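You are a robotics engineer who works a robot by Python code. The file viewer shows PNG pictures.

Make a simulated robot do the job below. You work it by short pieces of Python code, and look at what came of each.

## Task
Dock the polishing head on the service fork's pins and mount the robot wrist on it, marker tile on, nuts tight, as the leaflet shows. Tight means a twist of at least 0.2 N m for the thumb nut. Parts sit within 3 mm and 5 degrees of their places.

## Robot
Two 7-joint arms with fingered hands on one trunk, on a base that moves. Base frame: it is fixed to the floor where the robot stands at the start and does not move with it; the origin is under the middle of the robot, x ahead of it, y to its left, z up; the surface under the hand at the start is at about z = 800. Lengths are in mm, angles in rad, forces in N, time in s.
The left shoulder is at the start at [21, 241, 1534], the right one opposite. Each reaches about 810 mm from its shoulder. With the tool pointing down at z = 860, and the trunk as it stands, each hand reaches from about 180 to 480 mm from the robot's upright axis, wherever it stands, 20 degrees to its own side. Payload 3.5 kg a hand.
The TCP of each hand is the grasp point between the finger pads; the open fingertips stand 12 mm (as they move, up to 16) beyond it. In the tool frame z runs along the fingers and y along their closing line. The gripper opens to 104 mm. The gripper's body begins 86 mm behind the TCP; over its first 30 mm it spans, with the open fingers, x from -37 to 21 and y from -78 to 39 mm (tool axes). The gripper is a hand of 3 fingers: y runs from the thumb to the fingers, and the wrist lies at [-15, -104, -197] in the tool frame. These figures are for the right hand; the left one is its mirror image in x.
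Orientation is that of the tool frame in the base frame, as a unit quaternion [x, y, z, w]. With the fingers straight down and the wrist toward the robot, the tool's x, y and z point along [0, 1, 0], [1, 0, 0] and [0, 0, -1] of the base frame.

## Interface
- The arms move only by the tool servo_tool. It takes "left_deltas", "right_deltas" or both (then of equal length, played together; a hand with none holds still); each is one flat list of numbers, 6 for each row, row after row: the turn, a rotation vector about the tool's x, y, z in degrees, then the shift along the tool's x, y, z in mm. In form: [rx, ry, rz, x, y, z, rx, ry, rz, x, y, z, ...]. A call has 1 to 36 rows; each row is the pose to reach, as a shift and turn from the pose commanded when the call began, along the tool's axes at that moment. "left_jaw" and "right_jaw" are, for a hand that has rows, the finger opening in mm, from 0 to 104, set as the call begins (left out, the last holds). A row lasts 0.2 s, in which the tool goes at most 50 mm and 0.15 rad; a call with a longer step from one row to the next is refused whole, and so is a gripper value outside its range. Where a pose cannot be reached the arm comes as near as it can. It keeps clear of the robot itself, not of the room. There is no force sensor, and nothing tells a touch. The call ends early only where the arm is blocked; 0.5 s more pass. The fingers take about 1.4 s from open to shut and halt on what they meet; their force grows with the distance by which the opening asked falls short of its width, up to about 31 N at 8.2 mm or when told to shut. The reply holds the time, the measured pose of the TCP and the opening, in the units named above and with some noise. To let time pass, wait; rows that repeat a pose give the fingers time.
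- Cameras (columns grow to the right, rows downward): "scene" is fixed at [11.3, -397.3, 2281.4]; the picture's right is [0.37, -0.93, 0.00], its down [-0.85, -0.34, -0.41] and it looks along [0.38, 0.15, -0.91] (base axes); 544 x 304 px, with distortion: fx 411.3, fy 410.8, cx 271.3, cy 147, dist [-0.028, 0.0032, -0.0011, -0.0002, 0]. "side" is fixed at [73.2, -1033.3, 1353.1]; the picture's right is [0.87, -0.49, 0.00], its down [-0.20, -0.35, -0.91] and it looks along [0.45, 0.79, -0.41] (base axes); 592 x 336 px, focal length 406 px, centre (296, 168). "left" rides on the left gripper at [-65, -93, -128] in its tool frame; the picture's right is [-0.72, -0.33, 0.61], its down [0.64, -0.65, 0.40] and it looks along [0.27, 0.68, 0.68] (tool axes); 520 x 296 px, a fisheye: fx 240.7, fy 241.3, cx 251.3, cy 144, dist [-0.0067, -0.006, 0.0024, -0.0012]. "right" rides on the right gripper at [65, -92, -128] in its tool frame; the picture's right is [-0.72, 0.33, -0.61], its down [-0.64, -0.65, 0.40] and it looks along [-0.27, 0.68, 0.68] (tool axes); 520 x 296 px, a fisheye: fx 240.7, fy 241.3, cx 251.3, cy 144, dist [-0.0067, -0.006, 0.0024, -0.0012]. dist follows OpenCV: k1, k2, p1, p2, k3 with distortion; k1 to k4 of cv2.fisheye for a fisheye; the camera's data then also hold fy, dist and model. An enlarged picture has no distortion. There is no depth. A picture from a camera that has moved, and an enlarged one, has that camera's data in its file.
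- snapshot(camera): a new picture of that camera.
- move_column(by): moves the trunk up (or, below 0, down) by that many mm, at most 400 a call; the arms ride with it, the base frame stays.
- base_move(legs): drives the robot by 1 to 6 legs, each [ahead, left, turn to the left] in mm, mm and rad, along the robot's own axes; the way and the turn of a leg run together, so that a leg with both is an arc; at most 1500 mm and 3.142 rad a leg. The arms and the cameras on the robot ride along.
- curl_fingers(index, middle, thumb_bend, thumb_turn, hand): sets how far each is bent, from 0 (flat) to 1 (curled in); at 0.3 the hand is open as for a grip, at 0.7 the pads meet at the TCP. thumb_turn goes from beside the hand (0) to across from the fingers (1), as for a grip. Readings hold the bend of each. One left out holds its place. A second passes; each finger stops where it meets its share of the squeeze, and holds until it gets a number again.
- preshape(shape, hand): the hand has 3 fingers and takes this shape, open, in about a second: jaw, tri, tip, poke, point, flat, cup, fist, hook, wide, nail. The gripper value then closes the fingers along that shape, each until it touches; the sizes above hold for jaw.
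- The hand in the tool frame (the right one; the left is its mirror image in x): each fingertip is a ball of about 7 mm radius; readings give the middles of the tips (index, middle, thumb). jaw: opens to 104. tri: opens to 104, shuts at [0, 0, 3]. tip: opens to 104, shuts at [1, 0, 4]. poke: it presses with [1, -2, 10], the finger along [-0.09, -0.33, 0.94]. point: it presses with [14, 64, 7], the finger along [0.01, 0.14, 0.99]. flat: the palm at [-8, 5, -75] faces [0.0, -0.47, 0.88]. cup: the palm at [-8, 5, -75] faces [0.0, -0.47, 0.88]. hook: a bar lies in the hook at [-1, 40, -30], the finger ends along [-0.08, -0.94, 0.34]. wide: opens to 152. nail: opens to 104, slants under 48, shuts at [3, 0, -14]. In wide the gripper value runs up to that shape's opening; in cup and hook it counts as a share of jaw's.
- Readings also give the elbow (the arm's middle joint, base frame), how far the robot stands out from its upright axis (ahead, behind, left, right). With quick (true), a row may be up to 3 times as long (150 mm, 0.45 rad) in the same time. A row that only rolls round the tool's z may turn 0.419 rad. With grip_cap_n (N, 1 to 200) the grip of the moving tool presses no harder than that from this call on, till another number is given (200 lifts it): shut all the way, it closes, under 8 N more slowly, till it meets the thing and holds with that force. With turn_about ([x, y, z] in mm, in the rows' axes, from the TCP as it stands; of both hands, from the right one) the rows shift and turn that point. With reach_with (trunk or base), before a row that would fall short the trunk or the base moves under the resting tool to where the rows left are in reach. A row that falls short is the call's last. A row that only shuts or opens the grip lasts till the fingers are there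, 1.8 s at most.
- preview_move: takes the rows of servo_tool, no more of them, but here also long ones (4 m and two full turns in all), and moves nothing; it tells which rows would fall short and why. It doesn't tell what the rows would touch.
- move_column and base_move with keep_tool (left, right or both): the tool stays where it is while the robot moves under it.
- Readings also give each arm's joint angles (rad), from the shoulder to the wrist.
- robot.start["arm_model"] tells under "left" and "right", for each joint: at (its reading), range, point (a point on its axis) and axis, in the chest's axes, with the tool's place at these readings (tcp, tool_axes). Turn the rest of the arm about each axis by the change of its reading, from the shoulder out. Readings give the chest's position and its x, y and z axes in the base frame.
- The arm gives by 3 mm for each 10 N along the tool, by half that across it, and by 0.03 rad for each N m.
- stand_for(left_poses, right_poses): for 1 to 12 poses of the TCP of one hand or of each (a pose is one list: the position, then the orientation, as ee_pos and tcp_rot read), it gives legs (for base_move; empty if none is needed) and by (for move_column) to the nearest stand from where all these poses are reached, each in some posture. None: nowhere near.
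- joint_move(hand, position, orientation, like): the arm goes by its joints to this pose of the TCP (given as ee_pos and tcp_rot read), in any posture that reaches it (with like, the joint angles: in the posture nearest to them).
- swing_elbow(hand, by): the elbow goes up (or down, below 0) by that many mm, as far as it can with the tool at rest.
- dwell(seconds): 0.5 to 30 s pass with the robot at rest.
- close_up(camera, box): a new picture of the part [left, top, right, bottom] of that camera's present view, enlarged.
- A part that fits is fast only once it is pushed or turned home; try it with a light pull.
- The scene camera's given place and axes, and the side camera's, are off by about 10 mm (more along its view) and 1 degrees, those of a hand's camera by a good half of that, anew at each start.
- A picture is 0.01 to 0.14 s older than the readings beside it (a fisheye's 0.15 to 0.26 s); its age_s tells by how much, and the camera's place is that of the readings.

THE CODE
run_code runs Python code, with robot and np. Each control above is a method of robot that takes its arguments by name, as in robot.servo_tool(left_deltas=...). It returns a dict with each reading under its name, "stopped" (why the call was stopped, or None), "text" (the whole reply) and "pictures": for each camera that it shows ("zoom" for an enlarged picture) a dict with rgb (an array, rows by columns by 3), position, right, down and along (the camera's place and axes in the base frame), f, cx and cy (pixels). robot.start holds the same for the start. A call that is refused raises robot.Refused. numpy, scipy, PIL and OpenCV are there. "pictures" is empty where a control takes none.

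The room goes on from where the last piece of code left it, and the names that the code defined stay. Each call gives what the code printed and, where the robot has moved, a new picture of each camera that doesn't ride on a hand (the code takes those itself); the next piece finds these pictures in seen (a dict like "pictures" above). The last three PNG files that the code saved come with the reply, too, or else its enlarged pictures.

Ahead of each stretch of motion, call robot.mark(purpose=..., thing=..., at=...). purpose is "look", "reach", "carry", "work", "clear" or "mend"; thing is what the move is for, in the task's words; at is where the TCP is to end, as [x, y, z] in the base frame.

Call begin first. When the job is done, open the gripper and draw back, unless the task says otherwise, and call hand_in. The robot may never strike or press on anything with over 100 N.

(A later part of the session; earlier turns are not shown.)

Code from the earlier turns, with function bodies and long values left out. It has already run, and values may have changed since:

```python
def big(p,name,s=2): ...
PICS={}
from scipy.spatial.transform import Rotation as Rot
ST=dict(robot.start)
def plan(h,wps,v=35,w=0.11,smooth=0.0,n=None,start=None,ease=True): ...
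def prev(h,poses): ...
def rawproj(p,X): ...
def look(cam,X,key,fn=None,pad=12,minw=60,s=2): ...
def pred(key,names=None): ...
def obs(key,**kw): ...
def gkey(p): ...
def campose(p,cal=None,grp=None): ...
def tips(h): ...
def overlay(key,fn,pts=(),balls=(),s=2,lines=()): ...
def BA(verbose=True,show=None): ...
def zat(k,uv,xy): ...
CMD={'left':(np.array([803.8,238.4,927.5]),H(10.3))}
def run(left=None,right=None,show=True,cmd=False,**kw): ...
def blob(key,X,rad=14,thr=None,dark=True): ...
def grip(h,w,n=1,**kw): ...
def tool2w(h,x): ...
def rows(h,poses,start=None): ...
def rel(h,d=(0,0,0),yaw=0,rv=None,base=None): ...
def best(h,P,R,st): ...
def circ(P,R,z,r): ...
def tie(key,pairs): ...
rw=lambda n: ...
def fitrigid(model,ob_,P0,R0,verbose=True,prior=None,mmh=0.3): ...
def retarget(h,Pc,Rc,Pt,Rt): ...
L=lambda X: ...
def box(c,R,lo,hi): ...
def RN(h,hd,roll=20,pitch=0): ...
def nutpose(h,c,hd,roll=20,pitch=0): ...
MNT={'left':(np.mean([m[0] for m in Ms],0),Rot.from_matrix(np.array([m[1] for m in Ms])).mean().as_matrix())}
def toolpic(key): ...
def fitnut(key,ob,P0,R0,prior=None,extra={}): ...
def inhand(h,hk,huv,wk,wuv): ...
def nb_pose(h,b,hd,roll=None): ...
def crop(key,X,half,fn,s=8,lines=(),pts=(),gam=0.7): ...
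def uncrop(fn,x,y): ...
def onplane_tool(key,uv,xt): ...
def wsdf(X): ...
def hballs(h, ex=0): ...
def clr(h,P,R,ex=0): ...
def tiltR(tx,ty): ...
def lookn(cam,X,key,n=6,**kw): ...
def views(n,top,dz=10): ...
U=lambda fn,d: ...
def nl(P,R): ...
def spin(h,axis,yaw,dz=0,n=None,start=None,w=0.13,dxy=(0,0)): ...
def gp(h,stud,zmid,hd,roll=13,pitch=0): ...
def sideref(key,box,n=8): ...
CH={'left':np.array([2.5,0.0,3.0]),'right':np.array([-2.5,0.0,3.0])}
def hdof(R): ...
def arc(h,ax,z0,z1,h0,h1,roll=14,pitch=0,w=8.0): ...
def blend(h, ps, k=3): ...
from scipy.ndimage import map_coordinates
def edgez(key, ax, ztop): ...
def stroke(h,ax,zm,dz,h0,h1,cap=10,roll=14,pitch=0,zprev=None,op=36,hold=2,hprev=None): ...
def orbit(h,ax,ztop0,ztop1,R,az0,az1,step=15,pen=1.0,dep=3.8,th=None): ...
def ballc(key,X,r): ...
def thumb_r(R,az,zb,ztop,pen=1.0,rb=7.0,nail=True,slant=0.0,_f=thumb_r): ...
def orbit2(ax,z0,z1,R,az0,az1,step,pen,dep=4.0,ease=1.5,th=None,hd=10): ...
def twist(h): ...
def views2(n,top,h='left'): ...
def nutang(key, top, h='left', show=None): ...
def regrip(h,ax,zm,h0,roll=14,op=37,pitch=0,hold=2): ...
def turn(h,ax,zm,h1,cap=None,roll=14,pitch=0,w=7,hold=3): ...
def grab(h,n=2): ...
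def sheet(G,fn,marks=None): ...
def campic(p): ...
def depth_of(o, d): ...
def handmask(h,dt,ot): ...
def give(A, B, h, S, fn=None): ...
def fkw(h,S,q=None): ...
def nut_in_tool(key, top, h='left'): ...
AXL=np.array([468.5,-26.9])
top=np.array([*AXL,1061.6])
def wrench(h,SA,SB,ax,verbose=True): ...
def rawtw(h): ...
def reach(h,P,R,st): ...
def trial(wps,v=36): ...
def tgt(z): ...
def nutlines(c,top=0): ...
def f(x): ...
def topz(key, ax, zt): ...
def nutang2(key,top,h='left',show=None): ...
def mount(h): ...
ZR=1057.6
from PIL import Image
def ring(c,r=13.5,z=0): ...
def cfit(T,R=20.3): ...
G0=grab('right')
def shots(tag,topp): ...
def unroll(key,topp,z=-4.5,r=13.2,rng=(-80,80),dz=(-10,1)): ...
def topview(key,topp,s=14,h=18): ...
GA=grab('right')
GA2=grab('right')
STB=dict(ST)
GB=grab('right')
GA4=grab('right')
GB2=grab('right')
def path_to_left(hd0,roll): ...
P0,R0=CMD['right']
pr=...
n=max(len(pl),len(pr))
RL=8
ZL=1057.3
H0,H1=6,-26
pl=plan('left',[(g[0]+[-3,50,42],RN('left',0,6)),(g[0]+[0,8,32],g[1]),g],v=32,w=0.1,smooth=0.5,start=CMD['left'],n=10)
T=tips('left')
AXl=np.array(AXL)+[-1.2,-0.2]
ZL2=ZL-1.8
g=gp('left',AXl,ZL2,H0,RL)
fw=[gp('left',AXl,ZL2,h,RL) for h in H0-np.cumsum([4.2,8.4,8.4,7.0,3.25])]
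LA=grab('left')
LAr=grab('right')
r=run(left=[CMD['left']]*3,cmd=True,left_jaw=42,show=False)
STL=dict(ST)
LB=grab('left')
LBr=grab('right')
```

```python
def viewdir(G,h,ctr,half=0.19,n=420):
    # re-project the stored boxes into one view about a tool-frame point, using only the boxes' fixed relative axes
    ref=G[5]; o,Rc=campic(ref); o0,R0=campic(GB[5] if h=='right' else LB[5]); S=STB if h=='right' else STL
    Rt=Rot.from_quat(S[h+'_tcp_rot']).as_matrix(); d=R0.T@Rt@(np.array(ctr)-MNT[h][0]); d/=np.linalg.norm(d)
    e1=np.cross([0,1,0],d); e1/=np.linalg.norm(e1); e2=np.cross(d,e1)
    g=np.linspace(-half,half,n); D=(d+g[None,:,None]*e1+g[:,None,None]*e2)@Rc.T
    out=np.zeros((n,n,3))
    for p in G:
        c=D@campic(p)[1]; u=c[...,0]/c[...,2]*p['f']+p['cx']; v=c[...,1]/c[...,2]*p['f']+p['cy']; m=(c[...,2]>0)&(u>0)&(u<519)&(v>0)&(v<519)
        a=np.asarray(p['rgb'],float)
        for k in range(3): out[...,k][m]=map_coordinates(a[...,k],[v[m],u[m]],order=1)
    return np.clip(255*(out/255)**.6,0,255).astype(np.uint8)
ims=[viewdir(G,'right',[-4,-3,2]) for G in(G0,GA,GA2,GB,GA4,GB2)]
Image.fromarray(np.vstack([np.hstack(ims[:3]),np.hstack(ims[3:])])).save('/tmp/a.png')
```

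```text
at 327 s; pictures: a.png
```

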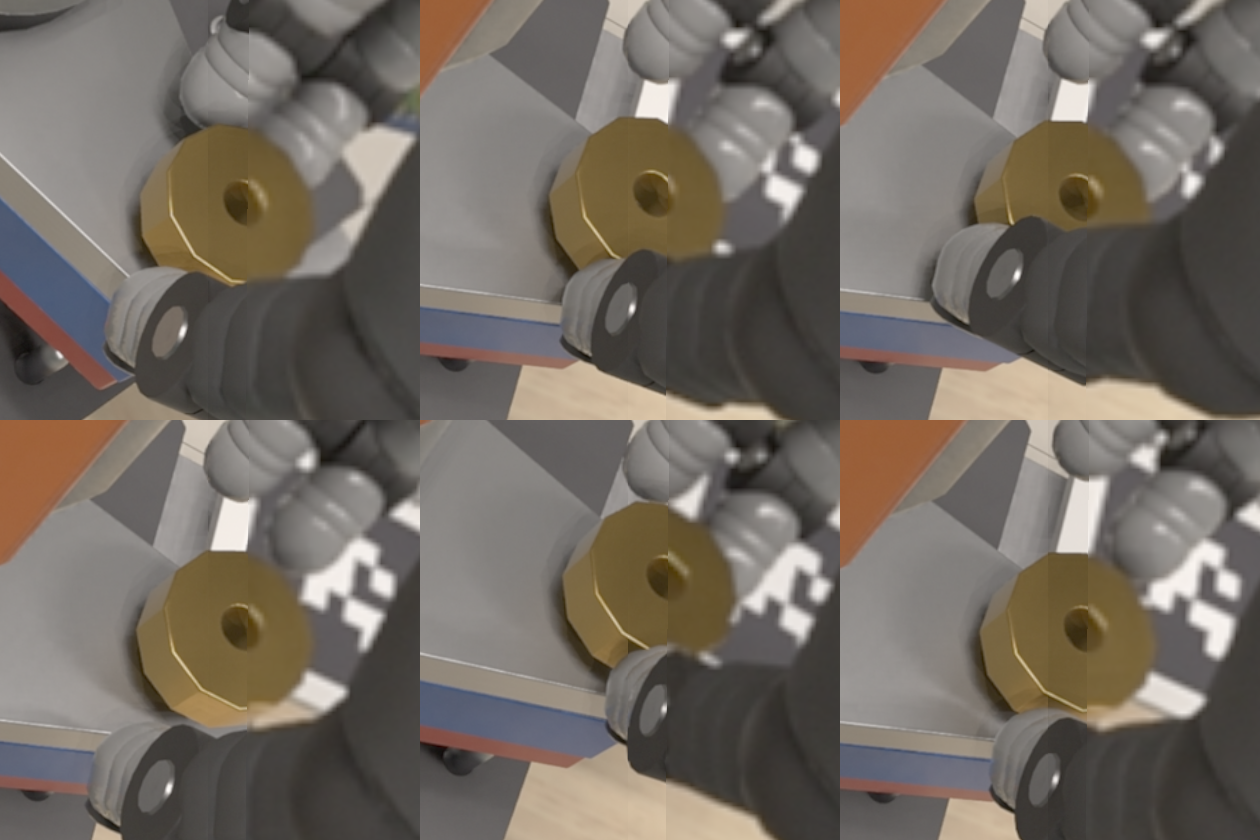

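```python
P0,R0=CMD['left']
pl=plan('left',[(P0+[0,7,34],R0),(P0+[-12,55,62],RN('left',-22,6)),(np.array([415,115,1125.]),RN('left',-16,0))],v=38,w=0.1,smooth=0.6,start=CMD['left'])
print([(p[0].round().tolist(),clr('left',*p,ex=12)[0].item()) for p in pl])
r=robot.preview_move(left_deltas=rows('left',pl,CMD['left'])); print(r['text'][:200])
if 'every row is in reach' in r['text']:
    robot.mark(purpose='clear',thing='left thumb nut',at=[float(x) for x in pl[-1][0]])
    r=run(left=pl,cmd=True,left_jaw=60)
    C=[np.array([467,-96,1165]),np.array([420,-170,860]),np.array([620,-290,960]),np.array([467,-10,1060])]
    lookn('scene',C,'F1',pad=10); big(PICS['F1'],'/tmp/a.png')
    lookn('side',C,'F2',pad=14); big(PICS['F2'],'/tmp/b.png')
    s=robot.snapshot(camera='left'); Image.fromarray(s['pictures']['left']['rgb']).resize((1040,592),Image.LANCZOS).save('/tmp/c.png')
```

```text
[([468.0, -22.0, 1070.0], 15.9), ([466.0, -12.0, 1090.0], 24.8), ([459.0, 15.0, 1111.0], 52.4), ([447.0, 48.0, 1120.0], 85.5), ([431.0, 81.0, 1123.0], 119.6), ([420.0, 104.0, 1124.0], 142.4), ([415.0, 115.0, 1125.0], 153.8)]
every row is in reach
left fingertips at the last pose, as now bent (base frame): [[443.0, 103.0, 1121.0], [448.0, 119.0, 1121.0], [390.0, 124.0, 1122.0]]
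t 328.5 stopped None
left [ 416.8  117.1 1125.4] hd -16.42 z [  -0.8   -0.3 -100. ] w 59.5 q [ 1.23  1.93 -1.9   2.38  0.48 -0.59  1.09] elb [ 156.  330. 1476.]
right [ 359.2 -399.4 1131.1] hd -17.73 z [  -0.3    0.  -100. ] w 59.3 q [ 1.05  0.57 -1.5   2.18  0.44 -1.61  1.5 ] elb [ 138. -635. 1323.]
at 328 s; pictures: scene, side, a.png, b.png, c.png
```

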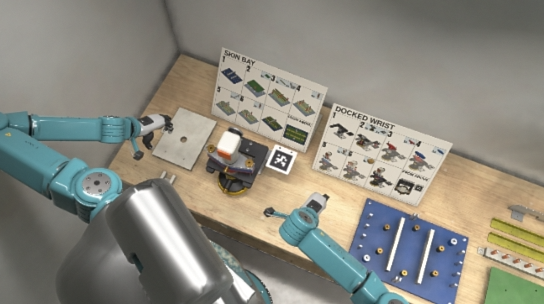

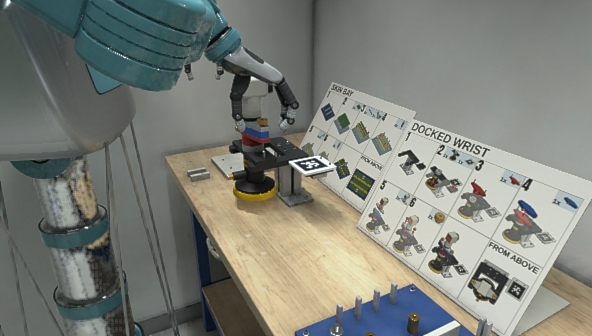

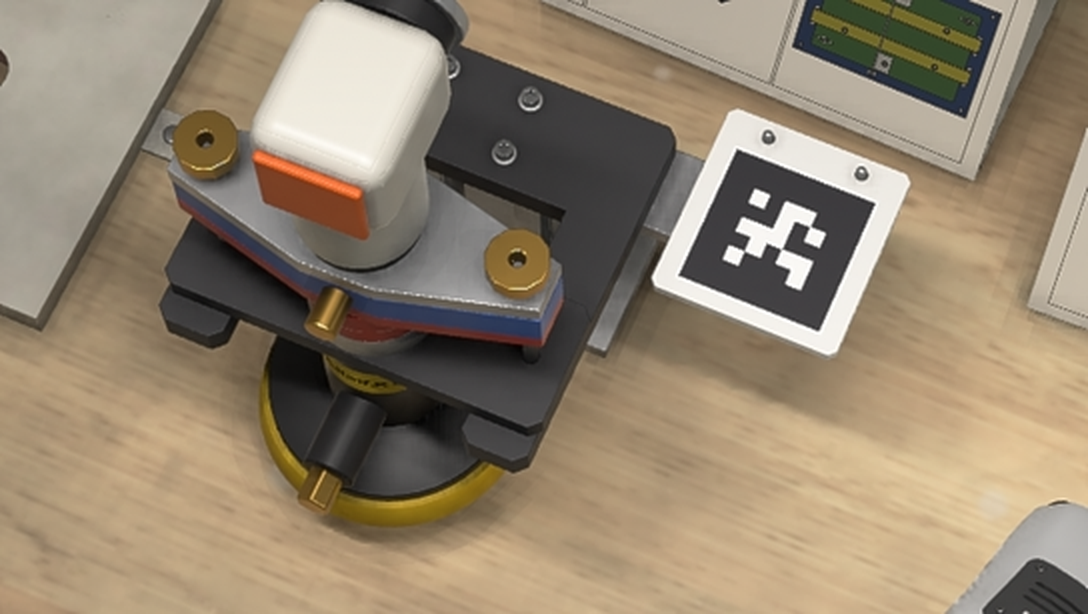

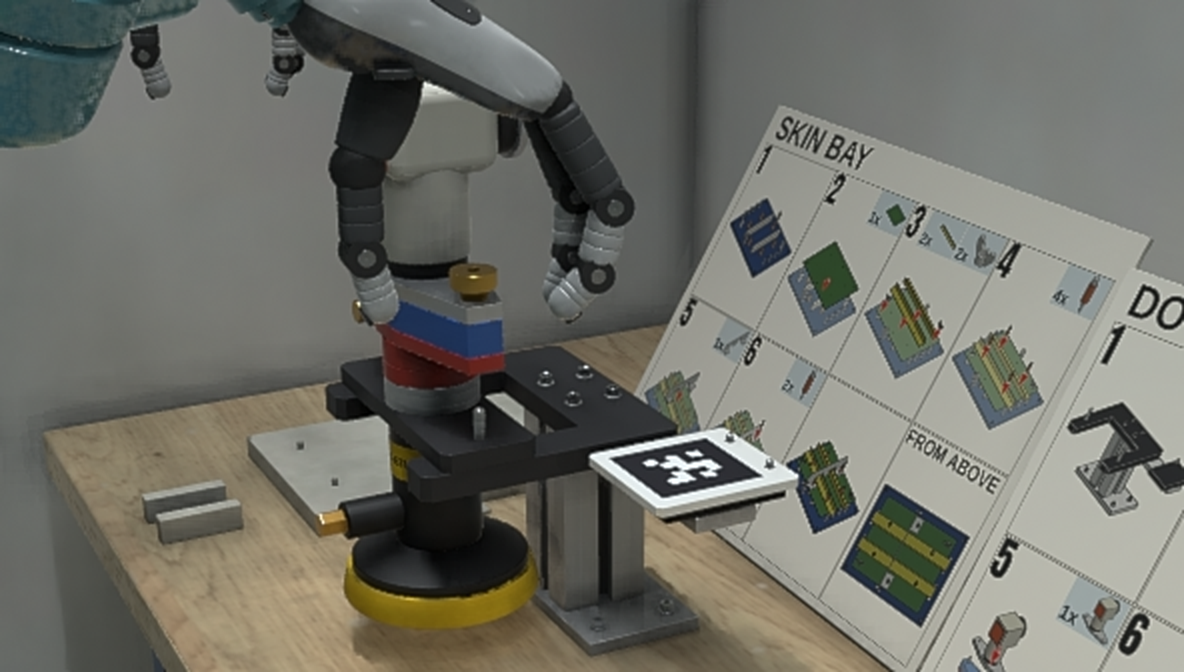

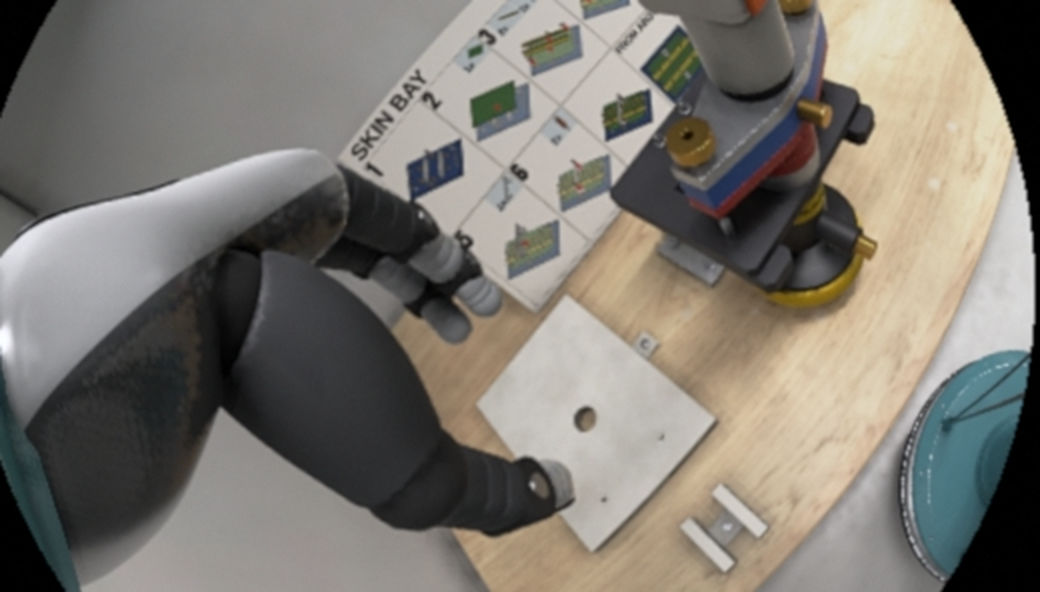

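```python
def avgzoom(cam,box,fn,n=4):
    a=np.mean([np.asarray(robot.close_up(camera=cam,box=box)['pictures']['zoom']['rgb'],float) for i in range(n)],0)
    im=Image.fromarray(a.astype(np.uint8)); im.resize((im.width*2,im.height*2),Image.LANCZOS).save(fn)
avgzoom('side',[355,190,575,320],'/tmp/a.png')
avgzoom('scene',[305,100,455,210],'/tmp/b.png')
a=robot.start['pictures']['scene']['rgb']; b=robot.snapshot(camera='scene')['pictures']['scene']['rgb']
Image.fromarray(np.vstack([a,b])).resize((1088,1216),Image.LANCZOS).save('/tmp/c.png')
```

```text
at 328 s; pictures: a.png, b.png, c.png
```

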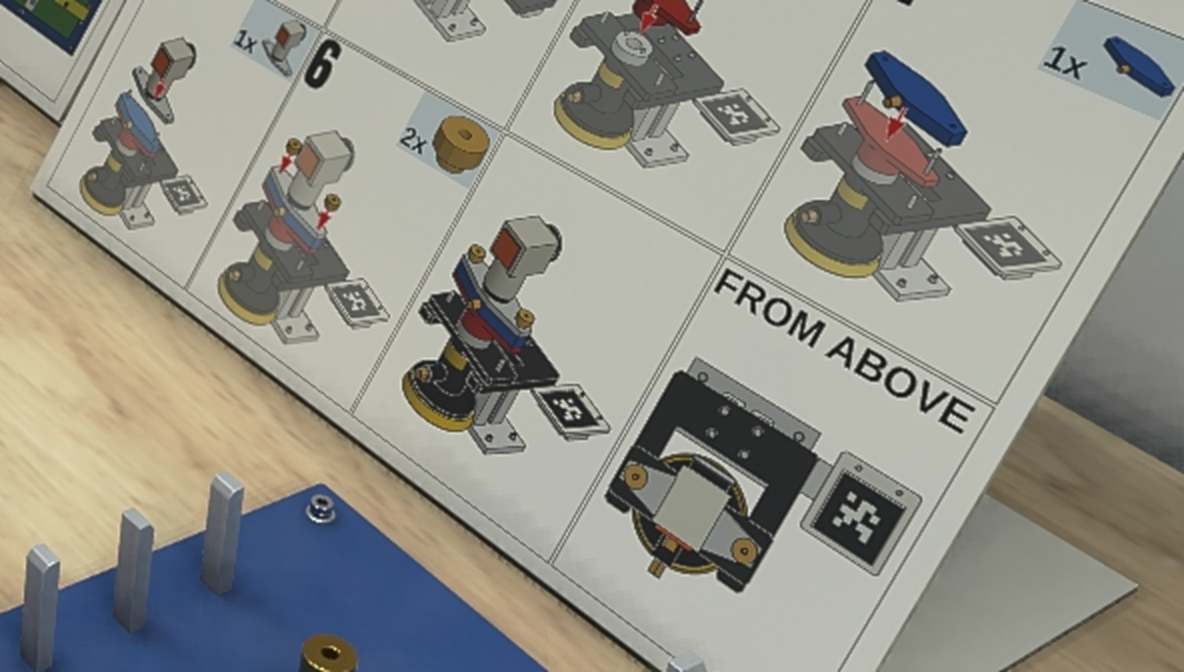

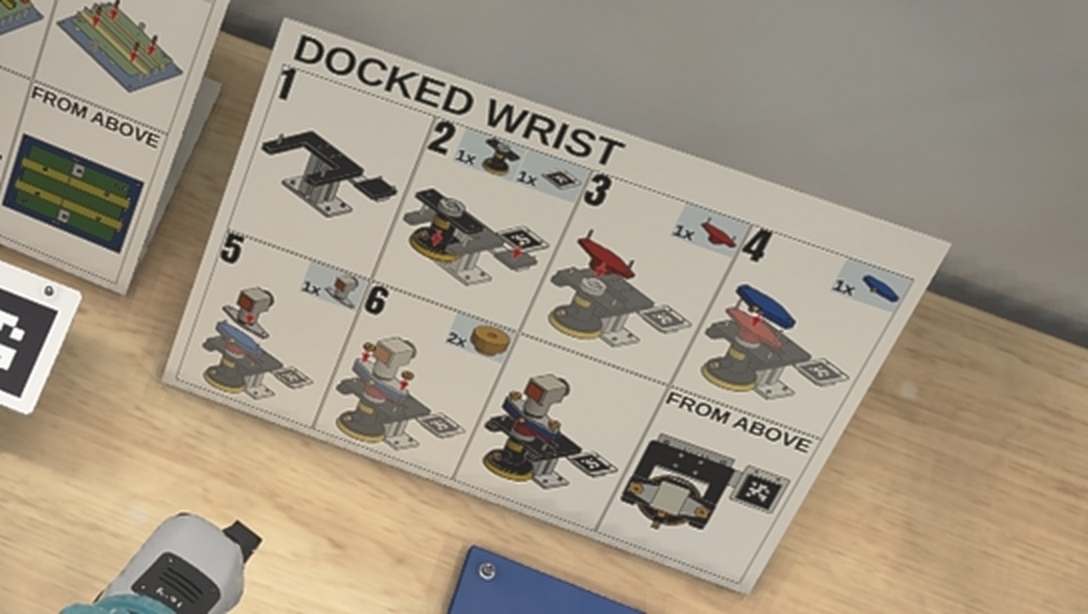

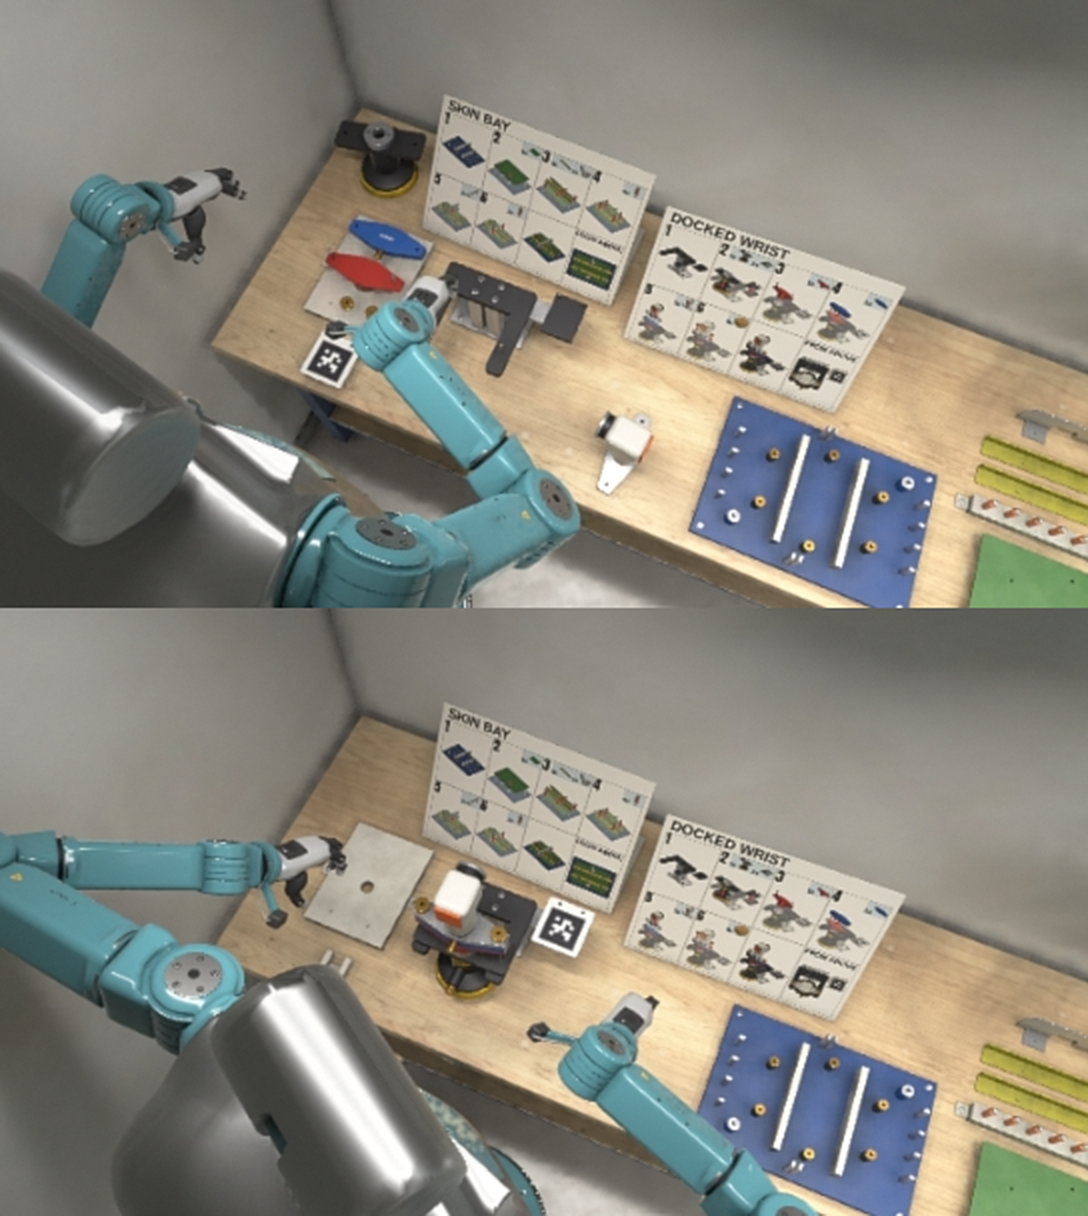

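Request:
hand_in()

```text
Handed in.
```

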